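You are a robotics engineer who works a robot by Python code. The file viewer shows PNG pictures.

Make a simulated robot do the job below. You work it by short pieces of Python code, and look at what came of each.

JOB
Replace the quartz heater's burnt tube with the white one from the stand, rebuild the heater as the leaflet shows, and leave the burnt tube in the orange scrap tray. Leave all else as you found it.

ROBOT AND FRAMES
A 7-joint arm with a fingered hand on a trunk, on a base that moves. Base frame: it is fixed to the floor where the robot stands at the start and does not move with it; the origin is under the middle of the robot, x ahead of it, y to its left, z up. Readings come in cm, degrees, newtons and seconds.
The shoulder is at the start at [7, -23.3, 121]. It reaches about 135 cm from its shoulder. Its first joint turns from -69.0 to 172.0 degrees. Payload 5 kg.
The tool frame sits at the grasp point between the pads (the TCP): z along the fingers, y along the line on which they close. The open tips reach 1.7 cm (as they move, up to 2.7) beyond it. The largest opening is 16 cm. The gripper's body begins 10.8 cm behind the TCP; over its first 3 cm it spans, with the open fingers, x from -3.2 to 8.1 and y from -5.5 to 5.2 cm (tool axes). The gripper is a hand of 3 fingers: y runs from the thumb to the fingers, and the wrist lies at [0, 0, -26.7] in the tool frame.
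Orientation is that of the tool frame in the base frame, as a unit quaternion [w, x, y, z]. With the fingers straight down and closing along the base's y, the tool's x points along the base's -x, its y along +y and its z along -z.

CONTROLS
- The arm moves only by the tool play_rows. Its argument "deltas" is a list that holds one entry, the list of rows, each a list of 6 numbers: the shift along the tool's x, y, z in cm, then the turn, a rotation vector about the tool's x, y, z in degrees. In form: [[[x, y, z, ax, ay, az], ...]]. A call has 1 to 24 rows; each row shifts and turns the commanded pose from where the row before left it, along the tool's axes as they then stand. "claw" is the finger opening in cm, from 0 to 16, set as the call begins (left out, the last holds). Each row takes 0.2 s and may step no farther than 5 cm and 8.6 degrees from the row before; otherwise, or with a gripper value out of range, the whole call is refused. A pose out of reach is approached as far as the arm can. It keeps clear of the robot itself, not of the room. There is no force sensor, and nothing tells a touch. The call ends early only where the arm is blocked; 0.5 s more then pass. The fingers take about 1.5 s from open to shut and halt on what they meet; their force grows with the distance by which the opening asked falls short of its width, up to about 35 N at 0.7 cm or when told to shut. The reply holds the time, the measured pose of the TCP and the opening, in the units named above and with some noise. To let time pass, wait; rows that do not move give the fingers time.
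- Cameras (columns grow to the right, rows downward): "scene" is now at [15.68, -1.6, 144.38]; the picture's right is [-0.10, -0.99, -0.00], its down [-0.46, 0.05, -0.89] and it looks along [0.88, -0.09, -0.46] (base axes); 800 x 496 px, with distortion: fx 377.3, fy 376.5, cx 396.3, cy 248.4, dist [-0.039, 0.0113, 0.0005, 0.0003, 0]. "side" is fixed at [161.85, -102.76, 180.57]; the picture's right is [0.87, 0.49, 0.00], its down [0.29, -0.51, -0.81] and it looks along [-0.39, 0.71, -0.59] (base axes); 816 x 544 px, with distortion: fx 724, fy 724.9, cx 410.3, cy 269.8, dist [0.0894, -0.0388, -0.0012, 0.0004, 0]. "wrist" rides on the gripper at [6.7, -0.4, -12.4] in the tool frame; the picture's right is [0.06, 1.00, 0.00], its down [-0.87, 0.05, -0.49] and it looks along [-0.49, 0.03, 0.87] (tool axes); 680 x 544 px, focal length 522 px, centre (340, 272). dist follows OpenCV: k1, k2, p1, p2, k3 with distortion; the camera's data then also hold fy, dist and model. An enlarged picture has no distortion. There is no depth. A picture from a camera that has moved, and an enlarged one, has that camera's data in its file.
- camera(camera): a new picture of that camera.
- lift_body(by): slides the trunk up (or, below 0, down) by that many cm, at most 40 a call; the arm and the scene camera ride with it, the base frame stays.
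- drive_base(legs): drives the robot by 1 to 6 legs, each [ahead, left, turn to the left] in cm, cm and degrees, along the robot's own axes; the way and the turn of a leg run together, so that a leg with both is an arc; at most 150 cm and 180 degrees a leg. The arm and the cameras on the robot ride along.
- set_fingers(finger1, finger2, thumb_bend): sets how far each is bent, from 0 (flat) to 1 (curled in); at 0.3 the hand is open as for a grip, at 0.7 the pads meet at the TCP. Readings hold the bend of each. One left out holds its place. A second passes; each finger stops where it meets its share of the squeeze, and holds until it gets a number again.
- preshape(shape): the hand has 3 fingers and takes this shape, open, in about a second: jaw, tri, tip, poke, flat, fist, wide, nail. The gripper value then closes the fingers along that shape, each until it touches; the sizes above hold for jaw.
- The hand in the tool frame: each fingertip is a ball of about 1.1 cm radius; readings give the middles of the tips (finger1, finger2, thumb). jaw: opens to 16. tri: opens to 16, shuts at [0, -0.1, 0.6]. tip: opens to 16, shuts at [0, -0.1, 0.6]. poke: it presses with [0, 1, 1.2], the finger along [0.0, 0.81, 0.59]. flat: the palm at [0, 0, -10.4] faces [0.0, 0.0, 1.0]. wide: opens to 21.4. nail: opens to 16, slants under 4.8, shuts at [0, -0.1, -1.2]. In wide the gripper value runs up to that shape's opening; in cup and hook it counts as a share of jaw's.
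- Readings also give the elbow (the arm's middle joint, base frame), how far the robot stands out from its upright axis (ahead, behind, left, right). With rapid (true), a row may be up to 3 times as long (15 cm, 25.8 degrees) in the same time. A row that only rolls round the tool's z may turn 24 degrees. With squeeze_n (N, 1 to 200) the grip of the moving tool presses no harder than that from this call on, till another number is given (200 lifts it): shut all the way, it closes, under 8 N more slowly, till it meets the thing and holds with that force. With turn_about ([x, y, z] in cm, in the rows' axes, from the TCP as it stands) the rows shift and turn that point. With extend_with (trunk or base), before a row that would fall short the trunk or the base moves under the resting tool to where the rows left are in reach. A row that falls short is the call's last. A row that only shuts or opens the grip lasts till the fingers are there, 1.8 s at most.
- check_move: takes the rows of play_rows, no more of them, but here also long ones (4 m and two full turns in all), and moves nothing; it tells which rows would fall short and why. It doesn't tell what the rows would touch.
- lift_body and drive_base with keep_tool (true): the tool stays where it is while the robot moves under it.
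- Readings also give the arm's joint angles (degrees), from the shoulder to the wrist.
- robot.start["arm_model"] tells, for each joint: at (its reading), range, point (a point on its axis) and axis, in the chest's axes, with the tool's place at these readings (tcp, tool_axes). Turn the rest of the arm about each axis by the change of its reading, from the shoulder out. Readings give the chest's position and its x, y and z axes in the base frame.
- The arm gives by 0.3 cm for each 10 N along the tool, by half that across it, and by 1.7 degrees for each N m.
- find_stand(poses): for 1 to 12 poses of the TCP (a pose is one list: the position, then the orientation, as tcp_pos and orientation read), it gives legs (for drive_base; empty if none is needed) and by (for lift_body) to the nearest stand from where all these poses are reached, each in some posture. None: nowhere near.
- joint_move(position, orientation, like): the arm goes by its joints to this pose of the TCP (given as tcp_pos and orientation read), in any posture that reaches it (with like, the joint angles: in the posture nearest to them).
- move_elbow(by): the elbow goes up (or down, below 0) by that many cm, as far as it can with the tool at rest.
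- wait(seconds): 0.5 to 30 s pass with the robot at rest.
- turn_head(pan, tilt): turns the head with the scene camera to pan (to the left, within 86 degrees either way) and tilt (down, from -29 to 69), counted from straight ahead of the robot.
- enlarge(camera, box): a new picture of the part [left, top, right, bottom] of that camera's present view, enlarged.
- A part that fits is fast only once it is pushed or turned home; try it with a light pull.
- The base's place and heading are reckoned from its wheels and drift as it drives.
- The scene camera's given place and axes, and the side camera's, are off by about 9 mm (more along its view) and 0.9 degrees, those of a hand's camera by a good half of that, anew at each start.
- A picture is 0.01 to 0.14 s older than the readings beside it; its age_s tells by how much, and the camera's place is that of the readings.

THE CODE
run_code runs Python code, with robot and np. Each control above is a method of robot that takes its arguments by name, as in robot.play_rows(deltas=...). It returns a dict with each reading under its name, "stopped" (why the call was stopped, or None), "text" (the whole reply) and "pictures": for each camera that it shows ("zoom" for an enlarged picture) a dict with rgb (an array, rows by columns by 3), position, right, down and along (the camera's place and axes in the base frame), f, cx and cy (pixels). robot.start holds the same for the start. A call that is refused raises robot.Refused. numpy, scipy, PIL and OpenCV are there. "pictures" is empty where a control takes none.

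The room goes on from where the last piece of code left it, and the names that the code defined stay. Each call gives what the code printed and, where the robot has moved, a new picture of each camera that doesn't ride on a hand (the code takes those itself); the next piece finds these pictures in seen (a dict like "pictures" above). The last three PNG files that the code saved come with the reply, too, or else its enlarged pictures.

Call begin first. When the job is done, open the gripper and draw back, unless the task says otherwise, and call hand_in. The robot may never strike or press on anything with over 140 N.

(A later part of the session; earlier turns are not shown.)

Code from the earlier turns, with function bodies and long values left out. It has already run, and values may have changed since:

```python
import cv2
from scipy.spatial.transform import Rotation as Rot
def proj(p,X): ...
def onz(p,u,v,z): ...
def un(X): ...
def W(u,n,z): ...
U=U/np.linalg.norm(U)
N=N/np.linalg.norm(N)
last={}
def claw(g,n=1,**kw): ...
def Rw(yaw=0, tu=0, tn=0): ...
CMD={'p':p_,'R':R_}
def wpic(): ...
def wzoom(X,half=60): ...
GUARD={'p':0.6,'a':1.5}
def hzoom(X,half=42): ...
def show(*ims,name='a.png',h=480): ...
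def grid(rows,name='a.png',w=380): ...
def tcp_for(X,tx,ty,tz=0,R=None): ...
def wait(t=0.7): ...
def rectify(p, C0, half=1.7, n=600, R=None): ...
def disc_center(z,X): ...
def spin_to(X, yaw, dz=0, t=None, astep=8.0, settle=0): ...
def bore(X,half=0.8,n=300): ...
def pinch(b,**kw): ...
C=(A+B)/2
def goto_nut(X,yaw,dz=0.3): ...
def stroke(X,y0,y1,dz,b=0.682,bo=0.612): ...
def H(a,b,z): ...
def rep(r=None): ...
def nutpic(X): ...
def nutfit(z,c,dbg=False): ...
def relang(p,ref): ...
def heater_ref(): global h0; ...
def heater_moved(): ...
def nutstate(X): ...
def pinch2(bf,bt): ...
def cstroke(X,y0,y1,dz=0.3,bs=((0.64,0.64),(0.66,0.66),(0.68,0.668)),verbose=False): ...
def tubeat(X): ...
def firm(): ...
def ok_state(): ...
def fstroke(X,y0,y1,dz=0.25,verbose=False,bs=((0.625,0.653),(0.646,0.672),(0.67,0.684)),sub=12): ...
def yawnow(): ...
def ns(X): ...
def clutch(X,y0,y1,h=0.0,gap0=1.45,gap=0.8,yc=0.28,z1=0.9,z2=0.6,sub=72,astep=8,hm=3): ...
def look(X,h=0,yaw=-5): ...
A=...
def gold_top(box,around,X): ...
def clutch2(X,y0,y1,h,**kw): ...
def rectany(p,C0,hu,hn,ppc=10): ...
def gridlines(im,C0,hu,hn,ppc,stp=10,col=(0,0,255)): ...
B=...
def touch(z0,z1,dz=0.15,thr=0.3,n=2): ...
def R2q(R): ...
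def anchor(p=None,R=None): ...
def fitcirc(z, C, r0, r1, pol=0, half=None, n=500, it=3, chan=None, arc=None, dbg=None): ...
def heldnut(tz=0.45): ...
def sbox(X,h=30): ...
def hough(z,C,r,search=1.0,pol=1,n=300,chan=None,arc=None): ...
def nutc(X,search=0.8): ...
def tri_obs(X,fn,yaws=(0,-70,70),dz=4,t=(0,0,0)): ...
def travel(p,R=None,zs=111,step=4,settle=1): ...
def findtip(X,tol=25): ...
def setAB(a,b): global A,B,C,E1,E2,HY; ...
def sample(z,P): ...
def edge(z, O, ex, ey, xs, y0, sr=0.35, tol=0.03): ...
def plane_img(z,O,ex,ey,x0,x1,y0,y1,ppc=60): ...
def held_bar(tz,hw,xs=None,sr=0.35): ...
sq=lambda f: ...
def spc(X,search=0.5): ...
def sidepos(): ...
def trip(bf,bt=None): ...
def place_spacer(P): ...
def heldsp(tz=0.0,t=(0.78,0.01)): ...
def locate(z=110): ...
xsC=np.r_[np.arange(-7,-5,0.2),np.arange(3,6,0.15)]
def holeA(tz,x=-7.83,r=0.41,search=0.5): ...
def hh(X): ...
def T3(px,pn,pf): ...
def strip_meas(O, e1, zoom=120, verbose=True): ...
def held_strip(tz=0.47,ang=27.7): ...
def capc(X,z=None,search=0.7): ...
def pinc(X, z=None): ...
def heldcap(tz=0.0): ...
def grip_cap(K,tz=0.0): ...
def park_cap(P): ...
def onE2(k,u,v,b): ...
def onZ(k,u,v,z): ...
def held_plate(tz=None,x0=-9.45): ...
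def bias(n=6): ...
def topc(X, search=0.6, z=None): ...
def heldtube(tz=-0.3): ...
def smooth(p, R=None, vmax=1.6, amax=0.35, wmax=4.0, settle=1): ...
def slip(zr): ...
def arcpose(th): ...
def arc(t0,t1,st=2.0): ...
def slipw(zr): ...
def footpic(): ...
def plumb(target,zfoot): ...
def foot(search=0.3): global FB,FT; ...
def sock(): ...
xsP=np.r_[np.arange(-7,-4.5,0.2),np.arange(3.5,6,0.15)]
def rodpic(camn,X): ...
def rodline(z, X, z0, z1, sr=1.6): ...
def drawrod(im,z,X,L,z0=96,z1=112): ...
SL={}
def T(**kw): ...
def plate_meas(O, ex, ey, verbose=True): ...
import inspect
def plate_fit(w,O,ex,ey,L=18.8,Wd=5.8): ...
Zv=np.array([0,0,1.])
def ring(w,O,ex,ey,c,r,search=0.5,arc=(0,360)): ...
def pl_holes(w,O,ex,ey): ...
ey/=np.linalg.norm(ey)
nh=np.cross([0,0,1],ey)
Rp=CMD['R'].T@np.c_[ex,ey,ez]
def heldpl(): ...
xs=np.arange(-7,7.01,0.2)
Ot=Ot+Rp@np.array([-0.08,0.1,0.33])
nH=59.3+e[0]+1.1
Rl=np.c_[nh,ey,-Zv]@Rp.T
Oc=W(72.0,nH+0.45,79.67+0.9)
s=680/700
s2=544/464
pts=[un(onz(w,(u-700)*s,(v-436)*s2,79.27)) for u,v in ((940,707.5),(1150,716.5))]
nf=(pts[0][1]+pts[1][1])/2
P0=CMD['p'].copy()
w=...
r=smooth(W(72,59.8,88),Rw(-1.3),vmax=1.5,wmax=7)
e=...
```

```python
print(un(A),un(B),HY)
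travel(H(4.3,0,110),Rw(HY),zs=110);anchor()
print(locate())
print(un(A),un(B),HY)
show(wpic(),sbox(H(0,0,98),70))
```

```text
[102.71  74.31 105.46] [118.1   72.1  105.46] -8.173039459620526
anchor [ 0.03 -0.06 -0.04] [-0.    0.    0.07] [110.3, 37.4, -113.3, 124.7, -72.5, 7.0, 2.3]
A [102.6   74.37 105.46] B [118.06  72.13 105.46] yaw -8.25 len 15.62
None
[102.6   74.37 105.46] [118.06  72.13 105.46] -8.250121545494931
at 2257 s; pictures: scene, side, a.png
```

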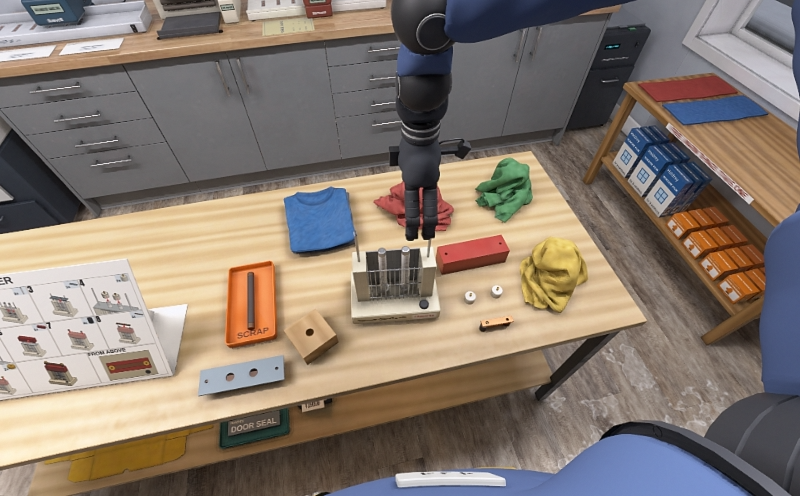

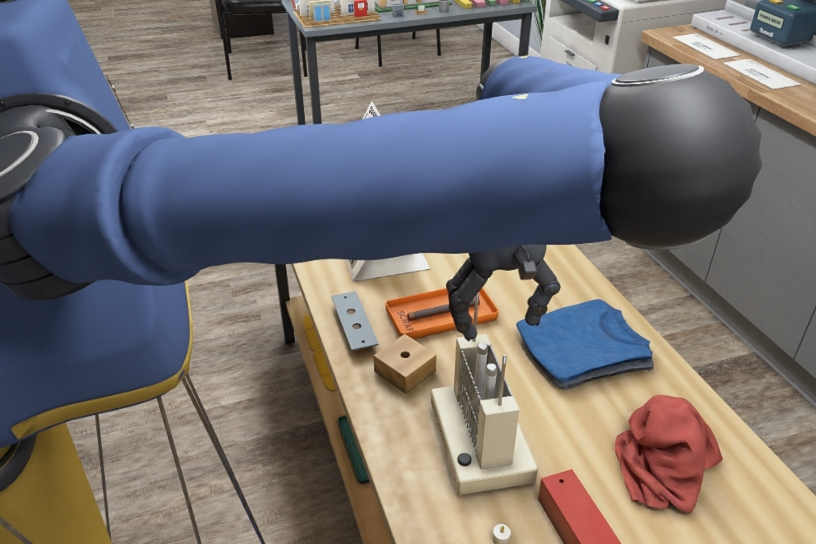

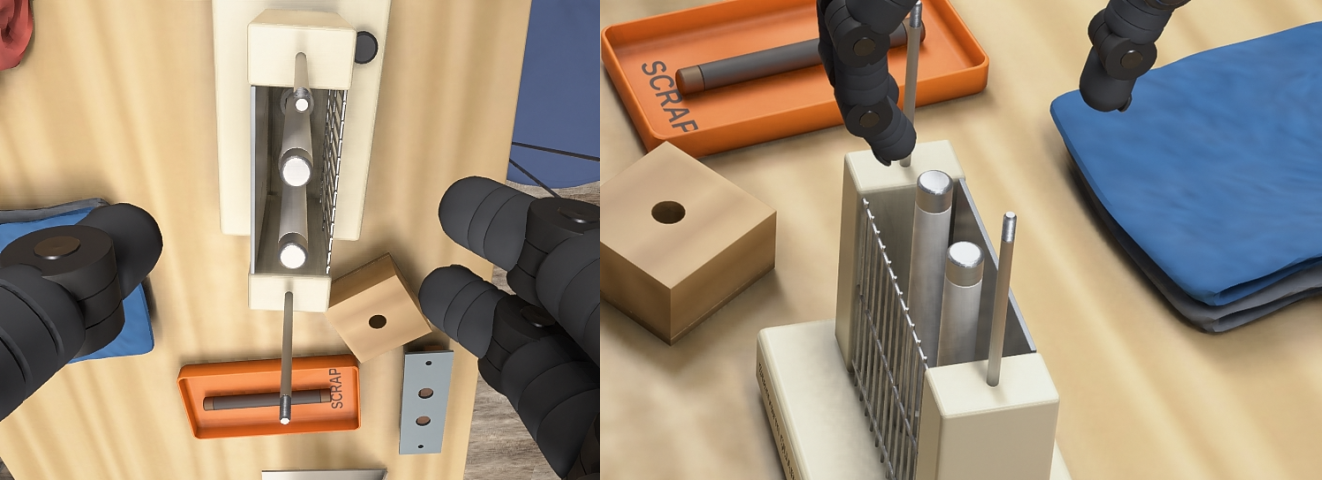

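```python
for a_ in (-2.62,2.62):
    t=topc(H(a_,0,98.15));print(hh(t[0]),t[1:3],hh(t[4]),t[5:])
heater_ref()
YP=-1.45
e1=Rot.from_euler('z',YP,degrees=True).apply(U);e2=np.cross(Zv,e1)
OP=W(72.13,59.88,79.67)
travel(OP+2*e1+8*Zv,Rw(YP),zs=110);anchor()
w=wpic();O2,R2=plate_fit(w,OP,e2,e1)
pl_holes(w,OP+0.2*e1,e2,e1)
show(w,plane_img(w,OP,e1,e2,-11,11,-5,5,40))
```

```text
[-2.77  0.01 98.15] (0.814, 0.89) [-2.7  -0.08 98.15] (0.7, 0.92)
[ 2.49  0.05 98.15] (0.8, 0.91) [ 2.53 -0.05 98.15] (0.71, 0.82)
anchor [-0.06 -0.08 -0.05] [ 0.11  0.04 -0.03] [93.3, -10.3, -117.6, 105.6, -62.0, -4.4, 24.7]
(2.982, 0.04, 0.91) (-2.81, 0.19, 0.98) (nan, nan, 0) (-9.428, -0.02, 1.0)
Traceback (most recent call last):
  File "code205", line 8, in <module>
    w=wpic();O2,R2=plate_fit(w,OP,e2,e1)
                   ~~~~~~~~~^^^^^^^^^^^^
  File "code186", line 18, in plate_fit
    s=least_squares(f,np.zeros(6));R=Rot.from_rotvec(s.x[3:]).as_matrix()@R0
ValueError: Residuals are not finite in the initial point.
at 2264 s; pictures: scene, side, 3486_zoom.png, 3487_zoom.png, 3488_zoom.png
```

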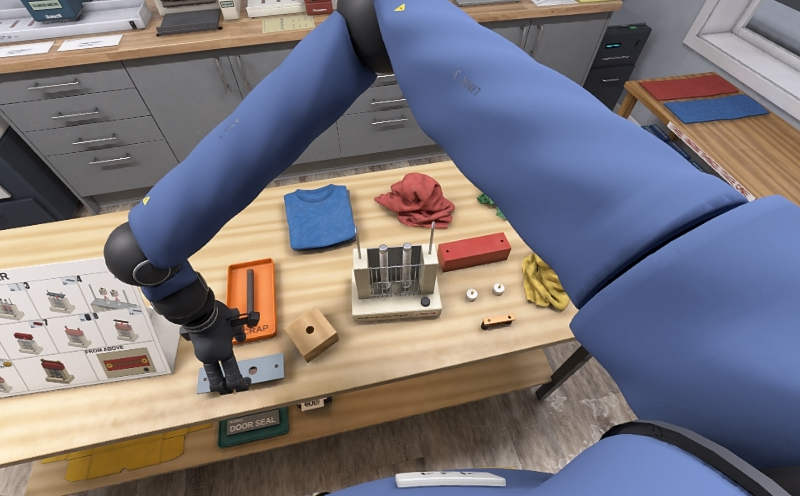

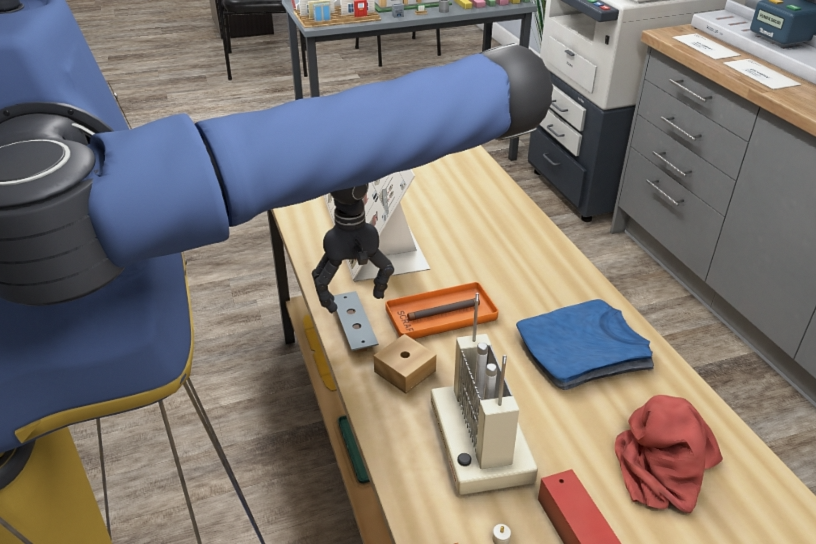

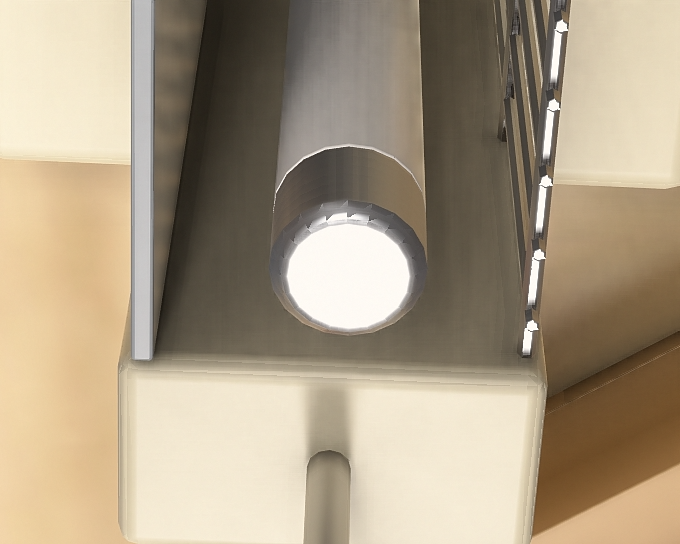

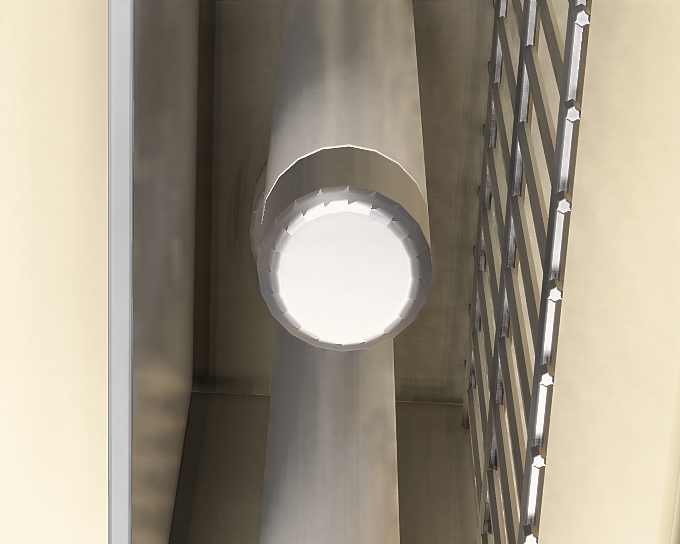

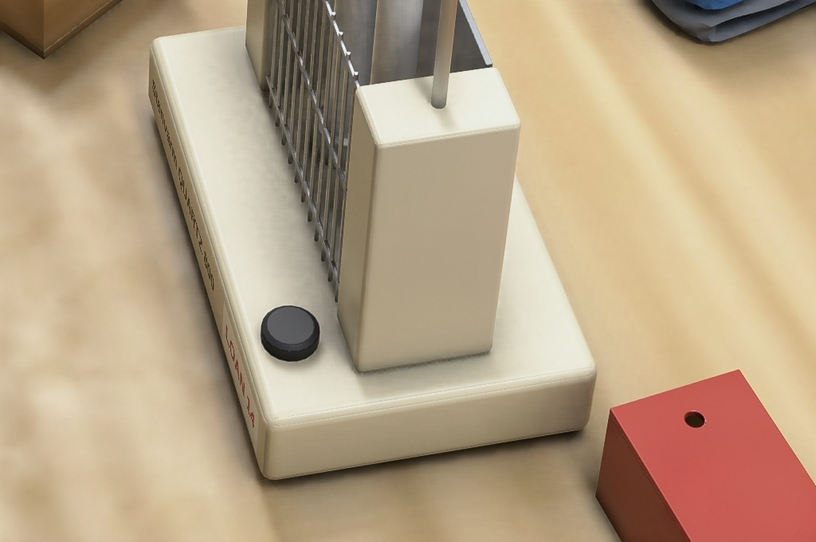

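```python
OP=OP+0.086*e2-0.03*e1;YP+=0.11
e1=Rot.from_euler('z',YP,degrees=True).apply(U);e2=np.cross(Zv,e1)
print(Rw(0),un(Rw(0)[:,0]),un(Rw(0)[:,1]))
r=claw(7.2,5)
r=smooth(OP+3*Zv,Rw(YP),vmax=1.0);rep(r)
r=smooth(OP+0.40*Zv,vmax=0.6,settle=2);rep(r)
im=held_plate(0.40)
O=CMD['p']+0.4*CMD['R'][:,2];w=wpic()
for x,rr in ((-7.8,0.39),(-2.62,0.98),(2.62,0.98)): print(x,ring(w,O,CMD['R'][:,0],CMD['R'][:,1],(x,0),rr,0.4))
show(w,im,sbox(OP,25),h=400)
```

```text
[[ 0.74 -0.67  0.  ]
 [-0.67 -0.74  0.  ]
 [ 0.    0.   -1.  ]] [ 1. -0.  0.] [-0. -1.  0.]
2268.2 z 82.67 [0.52, 0.52, 0.52] 7.15 [[1.53, 4.65, 0.57], [-1.51, 4.63, 0.63], [0.01, -4.81, 0.51]] [ 0.02 -0.06  0.01] [ 0.04 -0.11 -0.14]
2270.1 z 80.07 [0.52, 0.52, 0.52] 7.15 [[1.53, 4.65, 0.57], [-1.51, 4.63, 0.63], [0.01, -4.81, 0.51]] [-0.15 -0.05 -0.02] [ 0.04 -0.11 -0.14]
edges (2.895, -0.16, 1.0) (-2.951, -0.04, 1.0) mid -0.028 yaw -0.10 width 5.846
   left end (-9.405, 0.03, 1.0)
-7.8 (array([-7.79, -0.02]), np.float32(16.216166))
-2.62 (array([-2.53, -0.03]), np.float32(14.399645))
2.62 (array([ 2.71, -0.03]), np.float32(13.56902))
at 2270 s; pictures: scene, side, a.png
```

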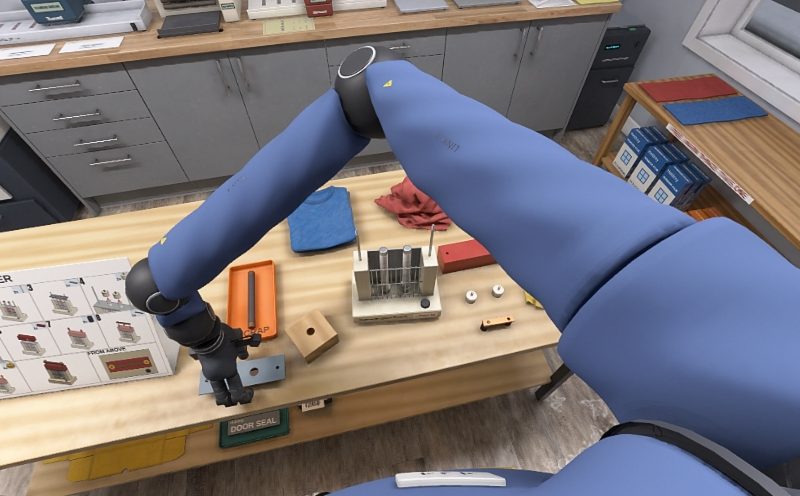

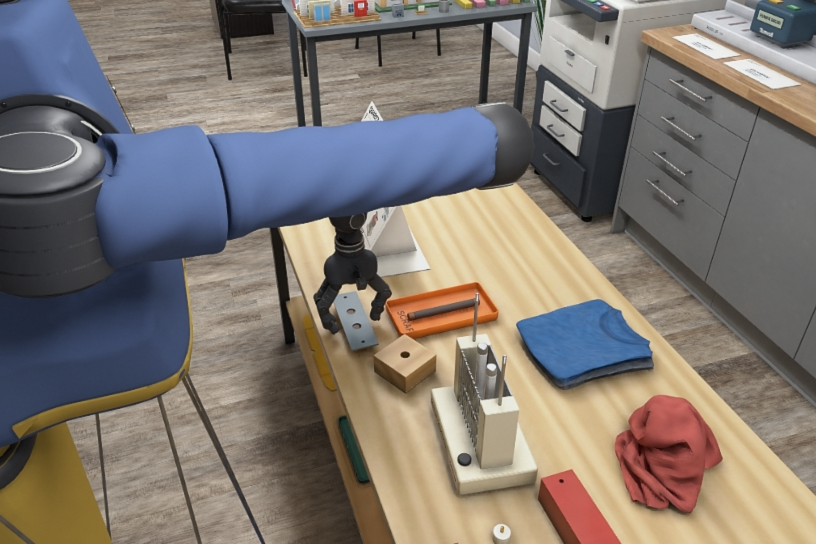

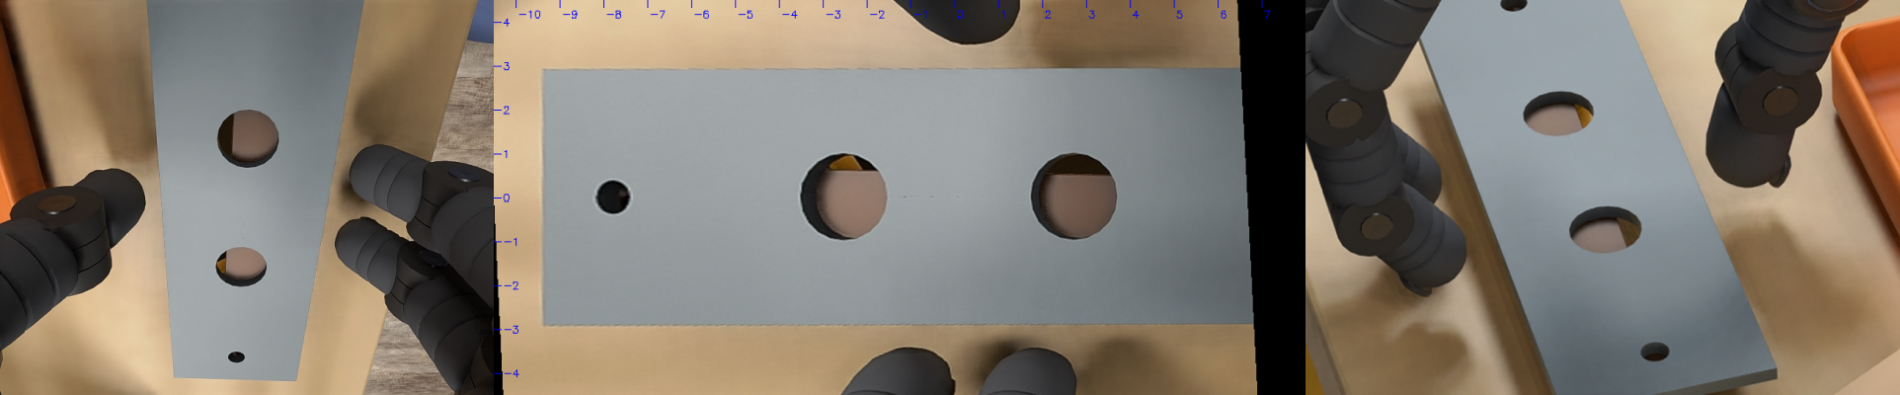

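```python
def pl_state(tz=0.38):
    w=wpic();R=CMD['R'];O=CMD['p']+tz*R[:,2]
    a,b=edge(w,O,R[:,0],R[:,1],xsP,2.9,0.35),edge(w,O,R[:,0],R[:,1],xsP,-2.9,0.35)
    o=[ring(w,O,R[:,0],R[:,1],(x,(a[0]+b[0])/2),rr,0.4)[0] for x,rr in ((-7.8,0.39),(-2.62,0.98),(2.62,0.98))]
    wd=a[0]-b[0];zt=(12.4+tz)*5.8/wd-12.4
    pitch=np.degrees(np.radians(a[1]-b[1])/5.8*(12.4+tz))
    print('  mid %.3f yaw %.2f width %.3f -> top z %.2f pitch %.2f'%((a[0]+b[0])/2,(a[1]+b[1])/2,wd,zt,pitch),a[2],b[2],np.round(o,2).tolist());return w
r=smooth(CMD['p']+0.07*Zv+0.05*e1,vmax=0.3,settle=2);rep(r);pl_state()
for gq in (6.3,5.95,5.6,5.25):
    r=claw(gq,4);rep(r);w=pl_state()
show(w,sbox(OP,25),h=500)
```

```text
2271.0 z 80.14 [0.52, 0.52, 0.52] 7.15 [[1.53, 4.65, 0.57], [-1.51, 4.63, 0.63], [0.01, -4.81, 0.51]] [-0.14  0.09  0.1 ] [ 0.11  0.04 -0.14]
  mid 0.011 yaw -0.11 width 5.771 -> top z 0.44 pitch -0.29 1.0 1.0 [[-7.67, 0.03], [-2.48, 0.02], [2.7, 0.0]]
2272.2 z 80.14 [0.54, 0.54, 0.54] 6.39 [[1.53, 4.21, 0.53], [-1.44, 4.23, 0.61], [-0.03, -4.44, 0.54]] [-0.14  0.09  0.09] [ 0.11  0.04 -0.14]
  mid 0.068 yaw -0.09 width 5.775 -> top z 0.44 pitch -0.33 1.0 1.0 [[-7.68, 0.07], [-2.49, 0.07], [2.71, 0.07]]
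2273.4 z 80.14 [0.55, 0.55, 0.55] 6.06 [[1.54, 4.14, 0.65], [-1.56, 4.07, 0.57], [0.01, -4.32, 0.5]] [-0.14  0.09  0.09] [ 0.11  0.04 -0.14]
  mid 0.005 yaw -0.01 width 5.776 -> top z 0.43 pitch -0.29 1.0 1.0 [[-7.68, 0.0], [-2.49, 0.0], [2.71, 0.0]]
2274.4 z 80.14 [0.56, 0.56, 0.56] 5.69 [[1.47, 3.82, 0.58], [-1.53, 3.93, 0.56], [-0.04, -4.08, 0.5]] [-0.13  0.08  0.1 ] [ 0.11  0.04 -0.14]
  mid -0.034 yaw 0.02 width 5.774 -> top z 0.44 pitch -0.35 1.0 1.0 [[-7.67, -0.04], [-2.48, -0.04], [2.71, -0.03]]
2275.9 z 80.14 [0.57, 0.57, 0.57] 5.35 [[1.57, 3.68, 0.55], [-1.53, 3.68, 0.63], [0.05, -3.85, 0.54]] [-0.13  0.08  0.09] [ 0.11  0.04 -0.14]
  mid -0.046 yaw 0.01 width 5.777 -> top z 0.43 pitch -0.33 1.0 1.0 [[-7.68, -0.05], [-2.49, -0.04], [2.7, -0.04]]
at 2276 s; pictures: scene, side, a.png
```

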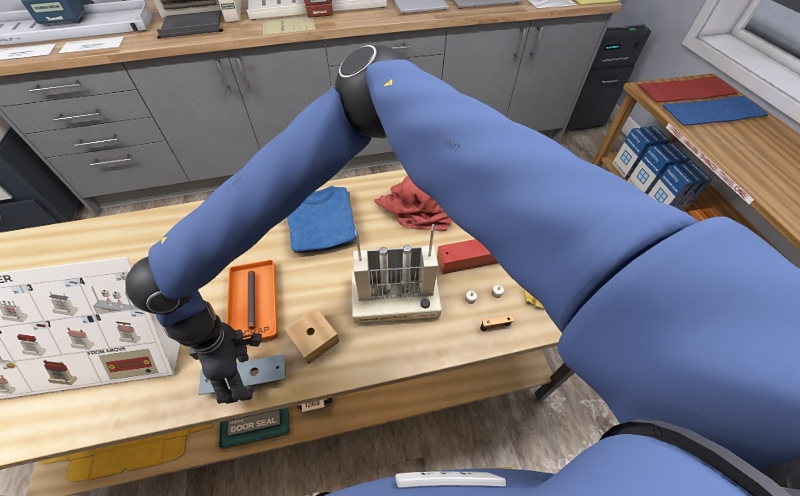

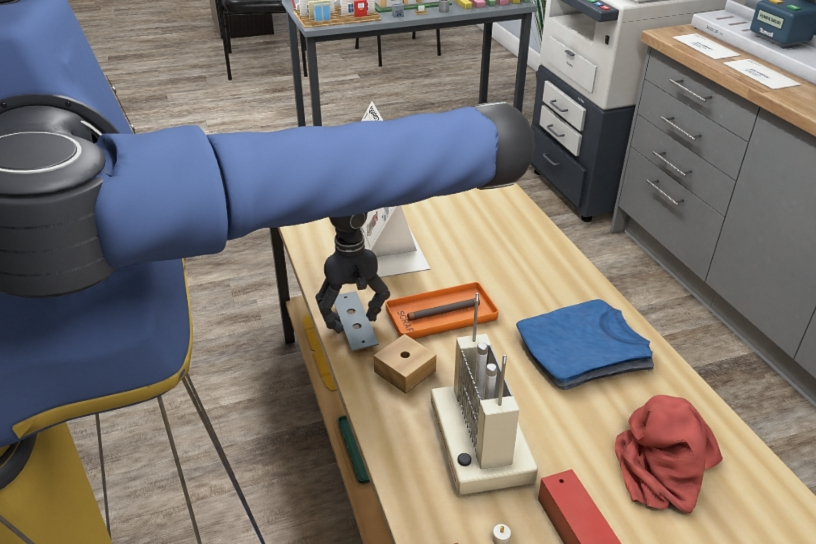

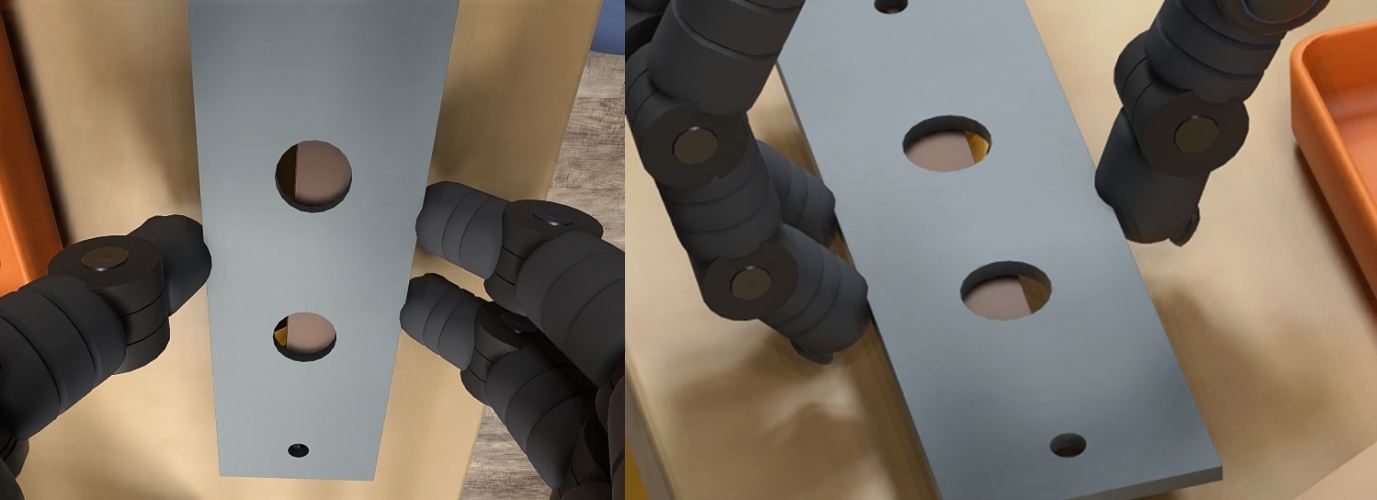

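```python
r=smooth(CMD['p']+0.6*Zv,vmax=0.3,settle=2);rep(r);pl_state()
for k in range(2):
    wait(2.5);w=pl_state()
show(w,sbox(OP,25),h=500)
```

```text
2277.3 z 80.74 [0.57, 0.57, 0.57] 5.37 [[1.57, 3.68, 0.55], [-1.53, 3.68, 0.63], [0.05, -3.85, 0.54]] [-0.08 -0.   -0.05] [ 0.11  0.04 -0.14]
  mid -0.056 yaw 0.02 width 5.759 -> top z 0.47 pitch -0.26 1.0 1.0 [[-7.63, -0.07], [-2.45, -0.06], [2.71, -0.06]]
  mid -0.056 yaw 0.02 width 5.759 -> top z 0.47 pitch -0.26 1.0 1.0 [[-7.63, -0.07], [-2.45, -0.06], [2.71, -0.06]]
  mid -0.057 yaw 0.02 width 5.758 -> top z 0.47 pitch -0.26 1.0 1.0 [[-7.63, -0.07], [-2.45, -0.06], [2.71, -0.06]]
at 2282 s; pictures: scene, side, a.png
```

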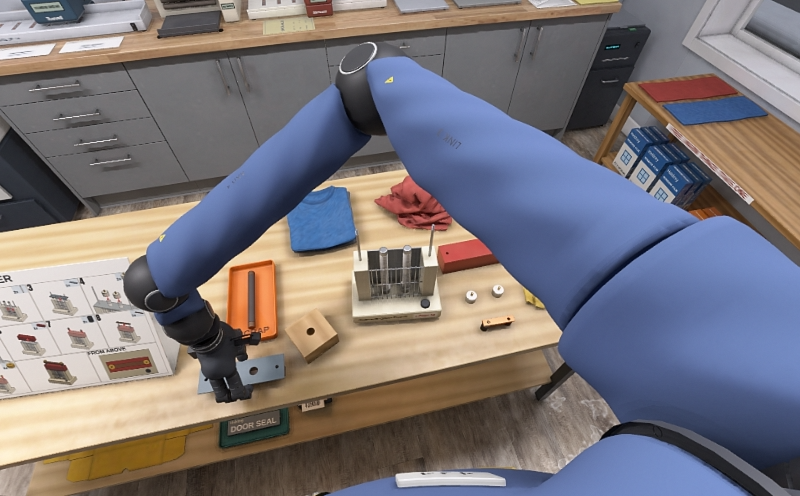

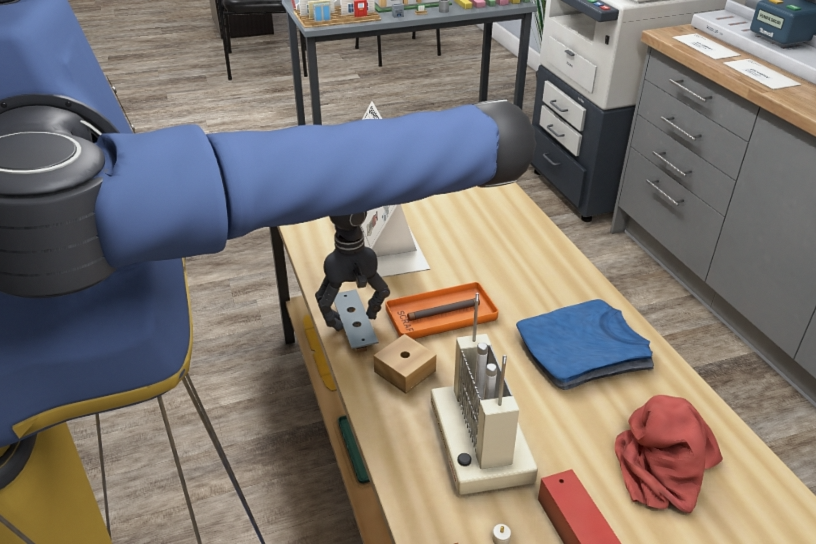

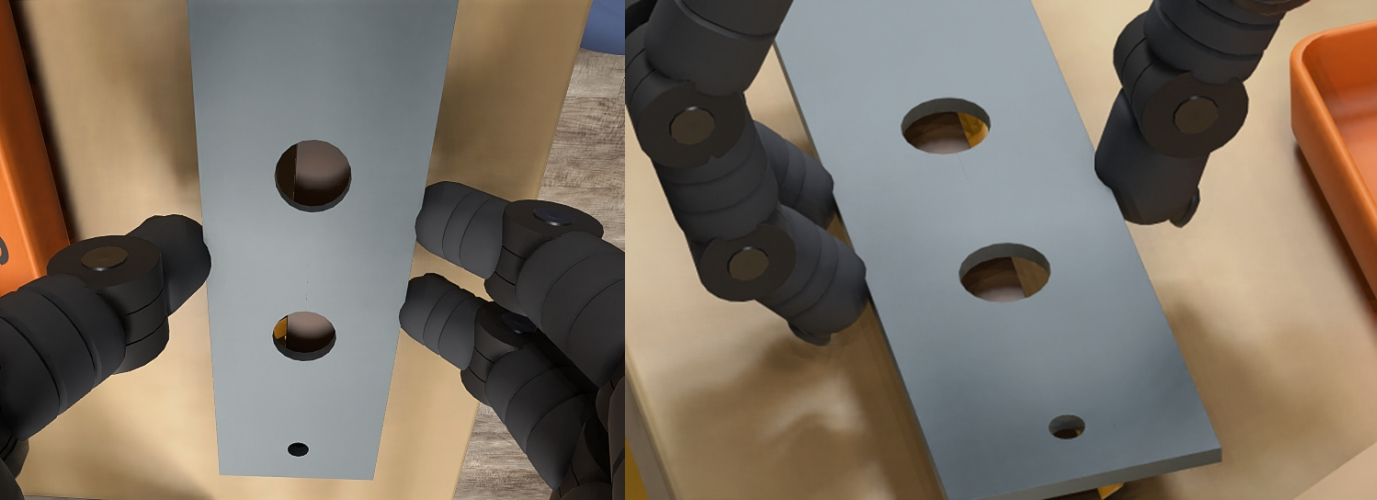

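```python
PT_=np.array([0.085,-0.058,0.47])
r=smooth(CMD['p']+W(1,1.5,8),vmax=1.4)
r=smooth(W(86,68,109.5),Rw(-4),vmax=2.2);pl_state()
R_=Rw(HY)
r=smooth(tcp_for(np.r_[C[:2],105.46+0.4+2.5],*PT_,R=R_),R_,vmax=2.2,settle=2);rep(r);pl_state()
anchor()
r=smooth(tcp_for(np.r_[C[:2],105.46+0.4+0.6],*PT_,R=R_),R_,vmax=0.5,settle=3);rep(r);w=pl_state()
grid([[w,wzoom(A,40)],[sbox(A,22),sbox(B,22)],[hzoom(A,20),hzoom(B,20)]],w=600)
```

```text
mid -0.057 yaw 0.04 width 5.756 -> top z 0.48 pitch -0.09 1.0 1.0 [[-7.61, -0.07], [-2.45, -0.06], [2.71, -0.07]]
2294.4 z 108.83 [0.57, 0.57, 0.57] 5.37 [[1.57, 3.68, 0.55], [-1.53, 3.68, 0.63], [0.05, -3.85, 0.54]] [ 0.02  0.18 -0.04] [-0.3  -0.21  0.04]
  mid -0.060 yaw 0.01 width 5.757 -> top z 0.48 pitch 0.02 1.0 0.9 [[-7.61, -0.07], [-2.45, -0.06], [2.71, -0.06]]
anchor [ 0.09 -0.05 -0.02] [-0.19 -0.18  0.04] [109.4, 32.1, -113.8, 122.5, -70.5, 6.8, 5.4]
2298.7 z 106.93 [0.57, 0.57, 0.57] 5.37 [[1.57, 3.68, 0.55], [-1.53, 3.68, 0.63], [0.05, -3.85, 0.54]] [-0.08 -0.06 -0.01] [-0.3  -0.21  0.04]
  mid -0.058 yaw -0.01 width 5.757 -> top z 0.48 pitch 0.02 0.97 1.0 [[-7.61, -0.07], [-2.45, -0.06], [2.71, -0.06]]
at 2299 s; pictures: scene, side, a.png
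```

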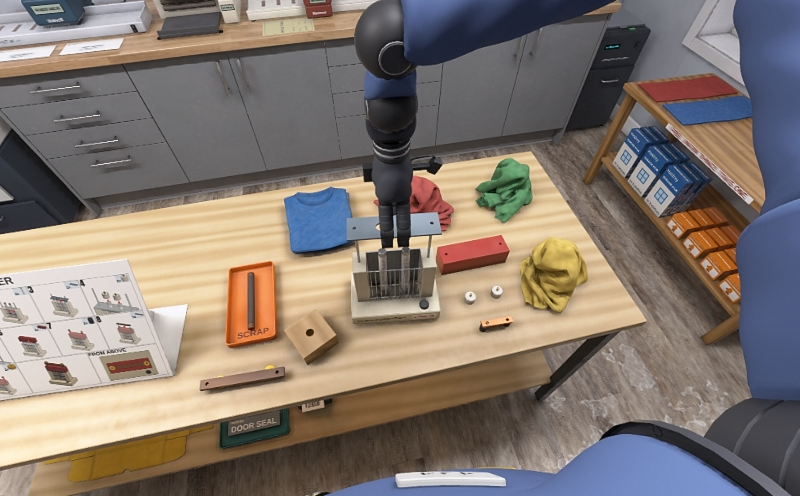

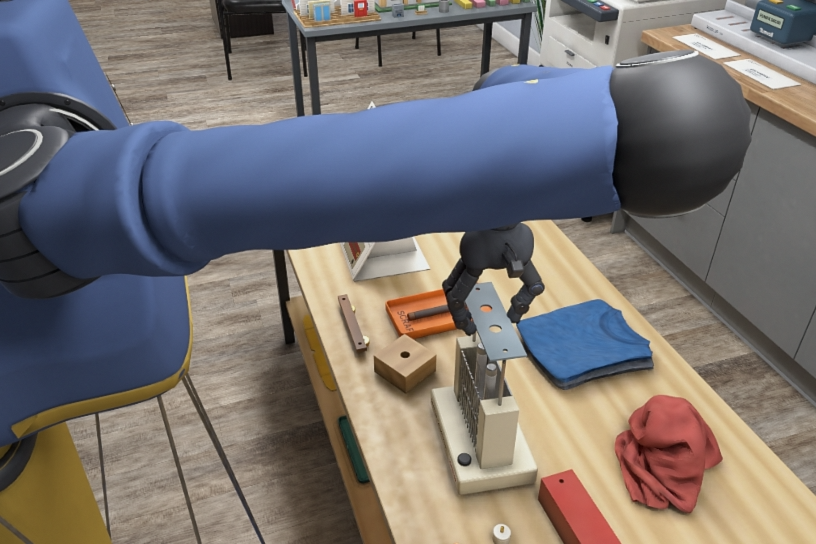

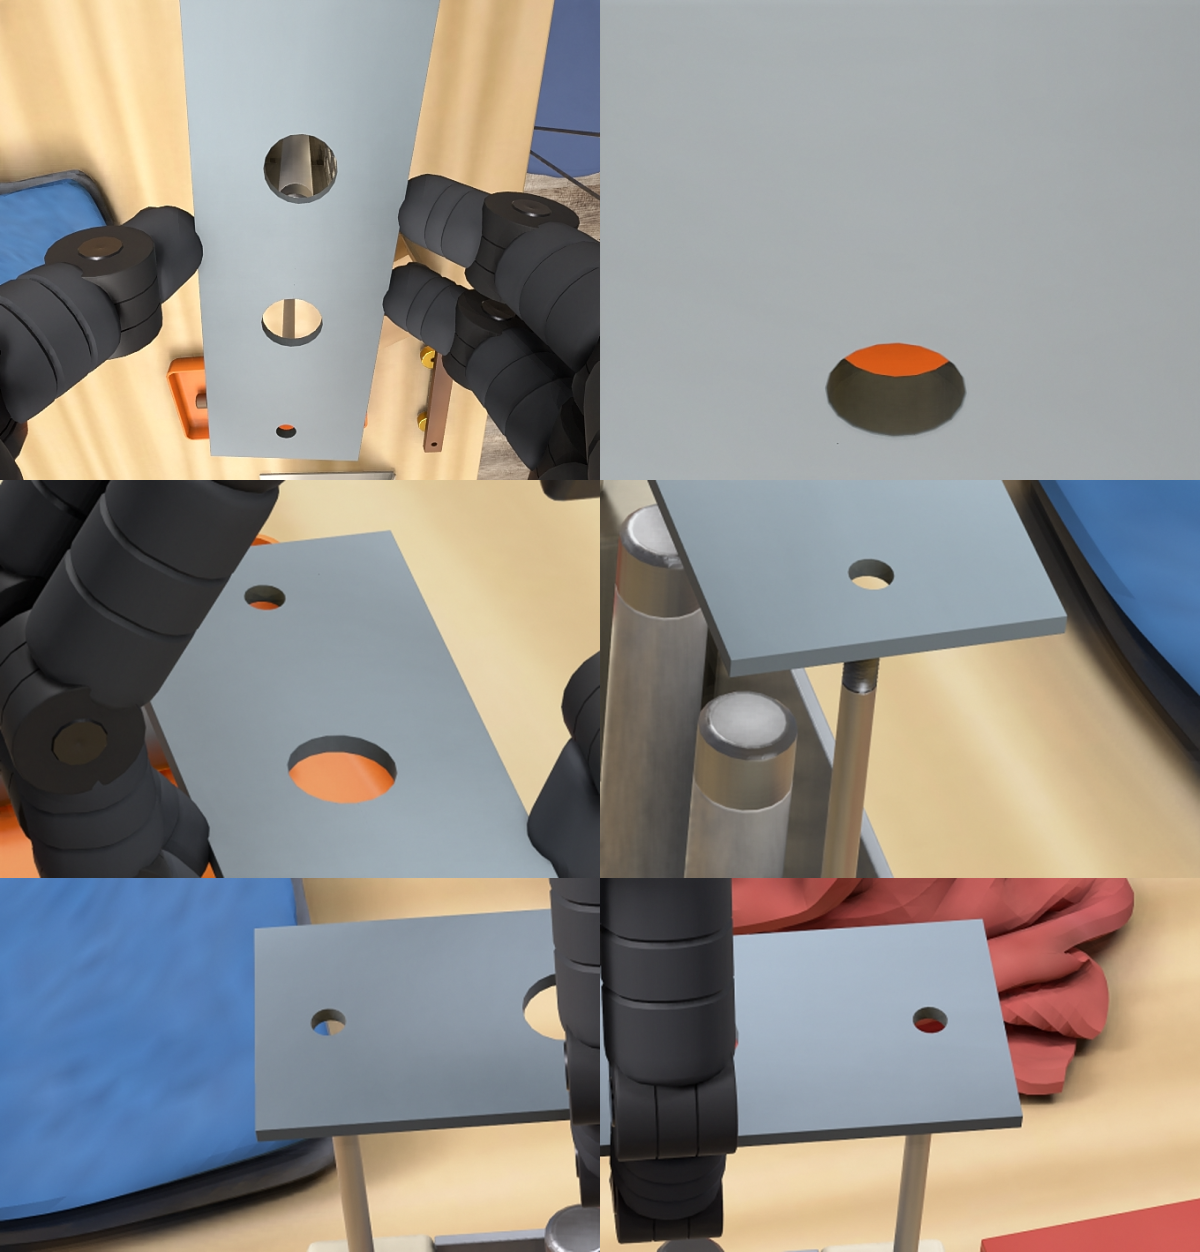

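```python
def hole_off(camn,key,ztop,r=0.39,zr=(96.3,101.0),dbg=None):
    X=A if key=='A' else B
    if camn=='side':
        X0,L=SL[key];a,b,e=L;Xh=np.r_[X0[:2],ztop+1.2]+e*(a+b*(ztop+1.2-X0[2]));z=sbox(Xh,30);sa=0.7
    else:
        z=hzoom(np.r_[X[:2],(ztop+zr[0])/2+0.3],36);L=rodline(z,X,zr[0],zr[1],sr=2.0);a,b,e=L;X0=X;Xh=np.r_[X[:2],ztop]+e*(a+b*(ztop-X[2]));sa=1.6
    d=np.cross(Zv,e);best=None
    for s_ in np.arange(-sa,sa+0.01,0.35):
        c,sc=ring(z,Xh,e,d,(0,s_),r,0.32)
        if best is None or sc>best[1]: best=(c,sc)
    c=best[0]
    im=z['rgb'].copy();th=np.radians(np.arange(0,361,10));P=Xh+(c[0]+r*np.cos(th))[:,None]*e+(c[1]+r*np.sin(th))[:,None]*d
    cv2.polylines(im,[(proj(z,P)*16).astype(np.int32)],True,(255,0,0),1,cv2.LINE_AA,4);drawrod(im,z,X0,L,96,ztop+3)
    if dbg is not None: dbg.append(im)
    return c[0],c[1],e,best[1],L
def align(ztop,r=0.39,zr=(96.3,101.0),use=('sA','sB','hA','hB')):
    dbg=[];M=[];y=[]
    for k in use:
        camn='side' if k[0]=='s' else 'scene';o,al,e,sc,L=hole_off(camn,k[1],ztop,r,zr,dbg)
        sg=-7.81 if k[1]=='A' else 7.81;M.append([e@E1,e@E2,sg*(e@E2)*np.pi/180]);y.append(o);print(k,'across %.3f along %.2f score %.1f'%(o,al,sc),'rod %.2f %.3f'%L[:2],np.round([e@E1,e@E2],2))
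    q=np.linalg.lstsq(np.array(M),np.array(y),rcond=None)[0];print('part off: E1 %.3f E2 %.3f yaw %.2f'%tuple(q),'res',np.round(np.array(M)@q-y,3))
    return q,dbg
q,dbg=align(106.46)
grid([dbg[:2],dbg[2:]],w=700)
```

```text
sA across -0.010 along -0.26 score 11.9 rod -0.76 0.002 [0.3  0.95]
sB across 0.014 along 0.11 score 11.3 rod -0.71 0.002 [0.36 0.93]
hA across 0.030 along 0.17 score 10.0 rod 0.71 -0.008 [0.99 0.1 ]
hB across 0.086 along 0.47 score 14.6 rod 0.42 -0.012 [ 0.98 -0.21]
part off: E1 0.060 E2 -0.023 yaw 0.07 res [-0.   -0.01  0.03 -0.02]
at 2299 s; pictures: a.png
```

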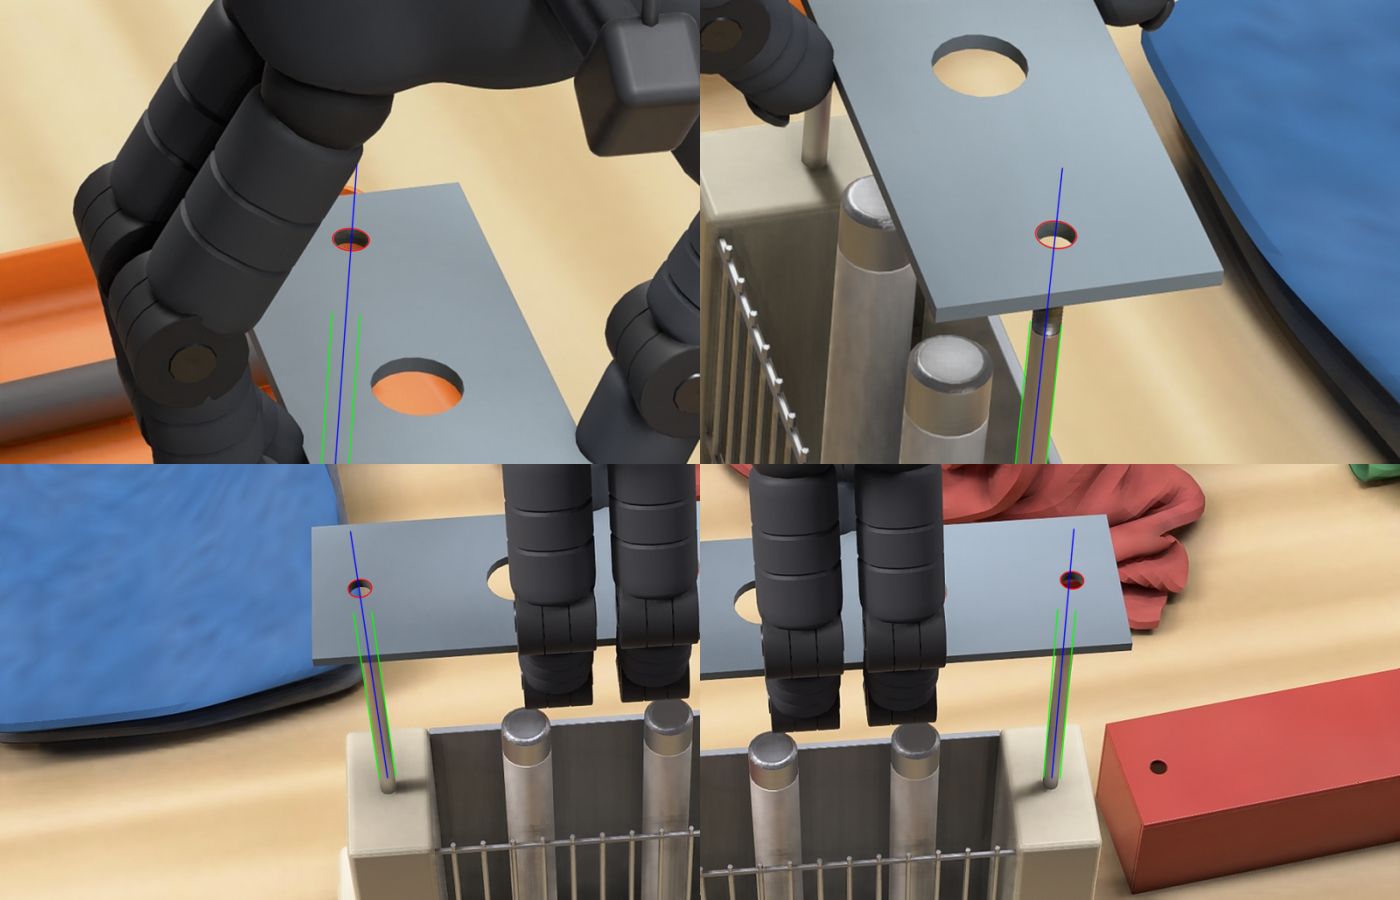

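```python
PXY=CMD['p'].copy()-0.05*E1+0.02*E2
def pz(bottom): return np.r_[PXY[:2],bottom+0.88]
r=smooth(pz(105.46+0.25),vmax=0.25,settle=2);rep(r);pl_state();q,dbg=align(106.11)
if abs(q[0])<0.14 and abs(q[1])+abs(q[2])*0.136<0.15:
    for zb in (105.46,105.25,105.0):
        r=smooth(pz(zb),vmax=0.25,settle=2);rep(r);w=pl_state()
grid([[w,wzoom(A,40)],[sbox(A+Zv,22),sbox(B+Zv,22)]],w=600)
```

```text
2299.8 z 106.59 [0.57, 0.57, 0.57] 5.37 [[1.57, 3.68, 0.55], [-1.53, 3.68, 0.63], [0.05, -3.85, 0.54]] [ 0.1  -0.11  0.05] [-0.3  -0.21  0.04]
  mid -0.060 yaw 0.01 width 5.757 -> top z 0.48 pitch -0.02 0.9 1.0 [[-7.61, -0.07], [-2.45, -0.06], [2.71, -0.06]]
sA across -0.010 along -0.16 score 11.8 rod -0.76 0.002 [0.3  0.95]
sB across 0.014 along 0.19 score 11.3 rod -0.71 0.002 [0.36 0.93]
hA across 0.014 along 0.23 score 10.2 rod 0.71 -0.008 [0.99 0.1 ]
hB across 0.054 along 0.52 score 14.9 rod 0.44 -0.010 [ 0.98 -0.21]
part off: E1 0.036 E2 -0.014 yaw 0.08 res [-0.   -0.    0.02 -0.02]
2300.7 z 106.34 [0.57, 0.57, 0.57] 5.37 [[1.57, 3.68, 0.55], [-1.53, 3.68, 0.63], [0.05, -3.85, 0.54]] [-0.02 -0.12 -0.01] [-0.3  -0.21  0.04]
  mid -0.059 yaw 0.00 width 5.760 -> top z 0.47 pitch -0.09 0.9 1.0 [[-7.61, -0.07], [-2.45, -0.06], [2.71, -0.06]]
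2301.6 z 106.13 [0.57, 0.57, 0.57] 5.37 [[1.57, 3.68, 0.55], [-1.53, 3.68, 0.63], [0.05, -3.85, 0.54]] [-0.04  0.03  0.01] [-0.3  -0.21  0.04]
  mid -0.058 yaw -0.01 width 5.761 -> top z 0.47 pitch -0.13 0.97 0.97 [[-7.61, -0.07], [-2.45, -0.06], [2.71, -0.06]]
2302.5 z 105.88 [0.57, 0.57, 0.57] 5.37 [[1.57, 3.68, 0.55], [-1.53, 3.68, 0.63], [0.05, -3.85, 0.54]] [-0.07 -0.07  0.02] [-0.3  -0.21  0.04]
  mid -0.060 yaw 0.01 width 5.757 -> top z 0.48 pitch -0.02 1.0 0.97 [[-7.62, -0.07], [-2.45, -0.06], [2.71, -0.06]]
at 2303 s; pictures: scene, side, a.png
```

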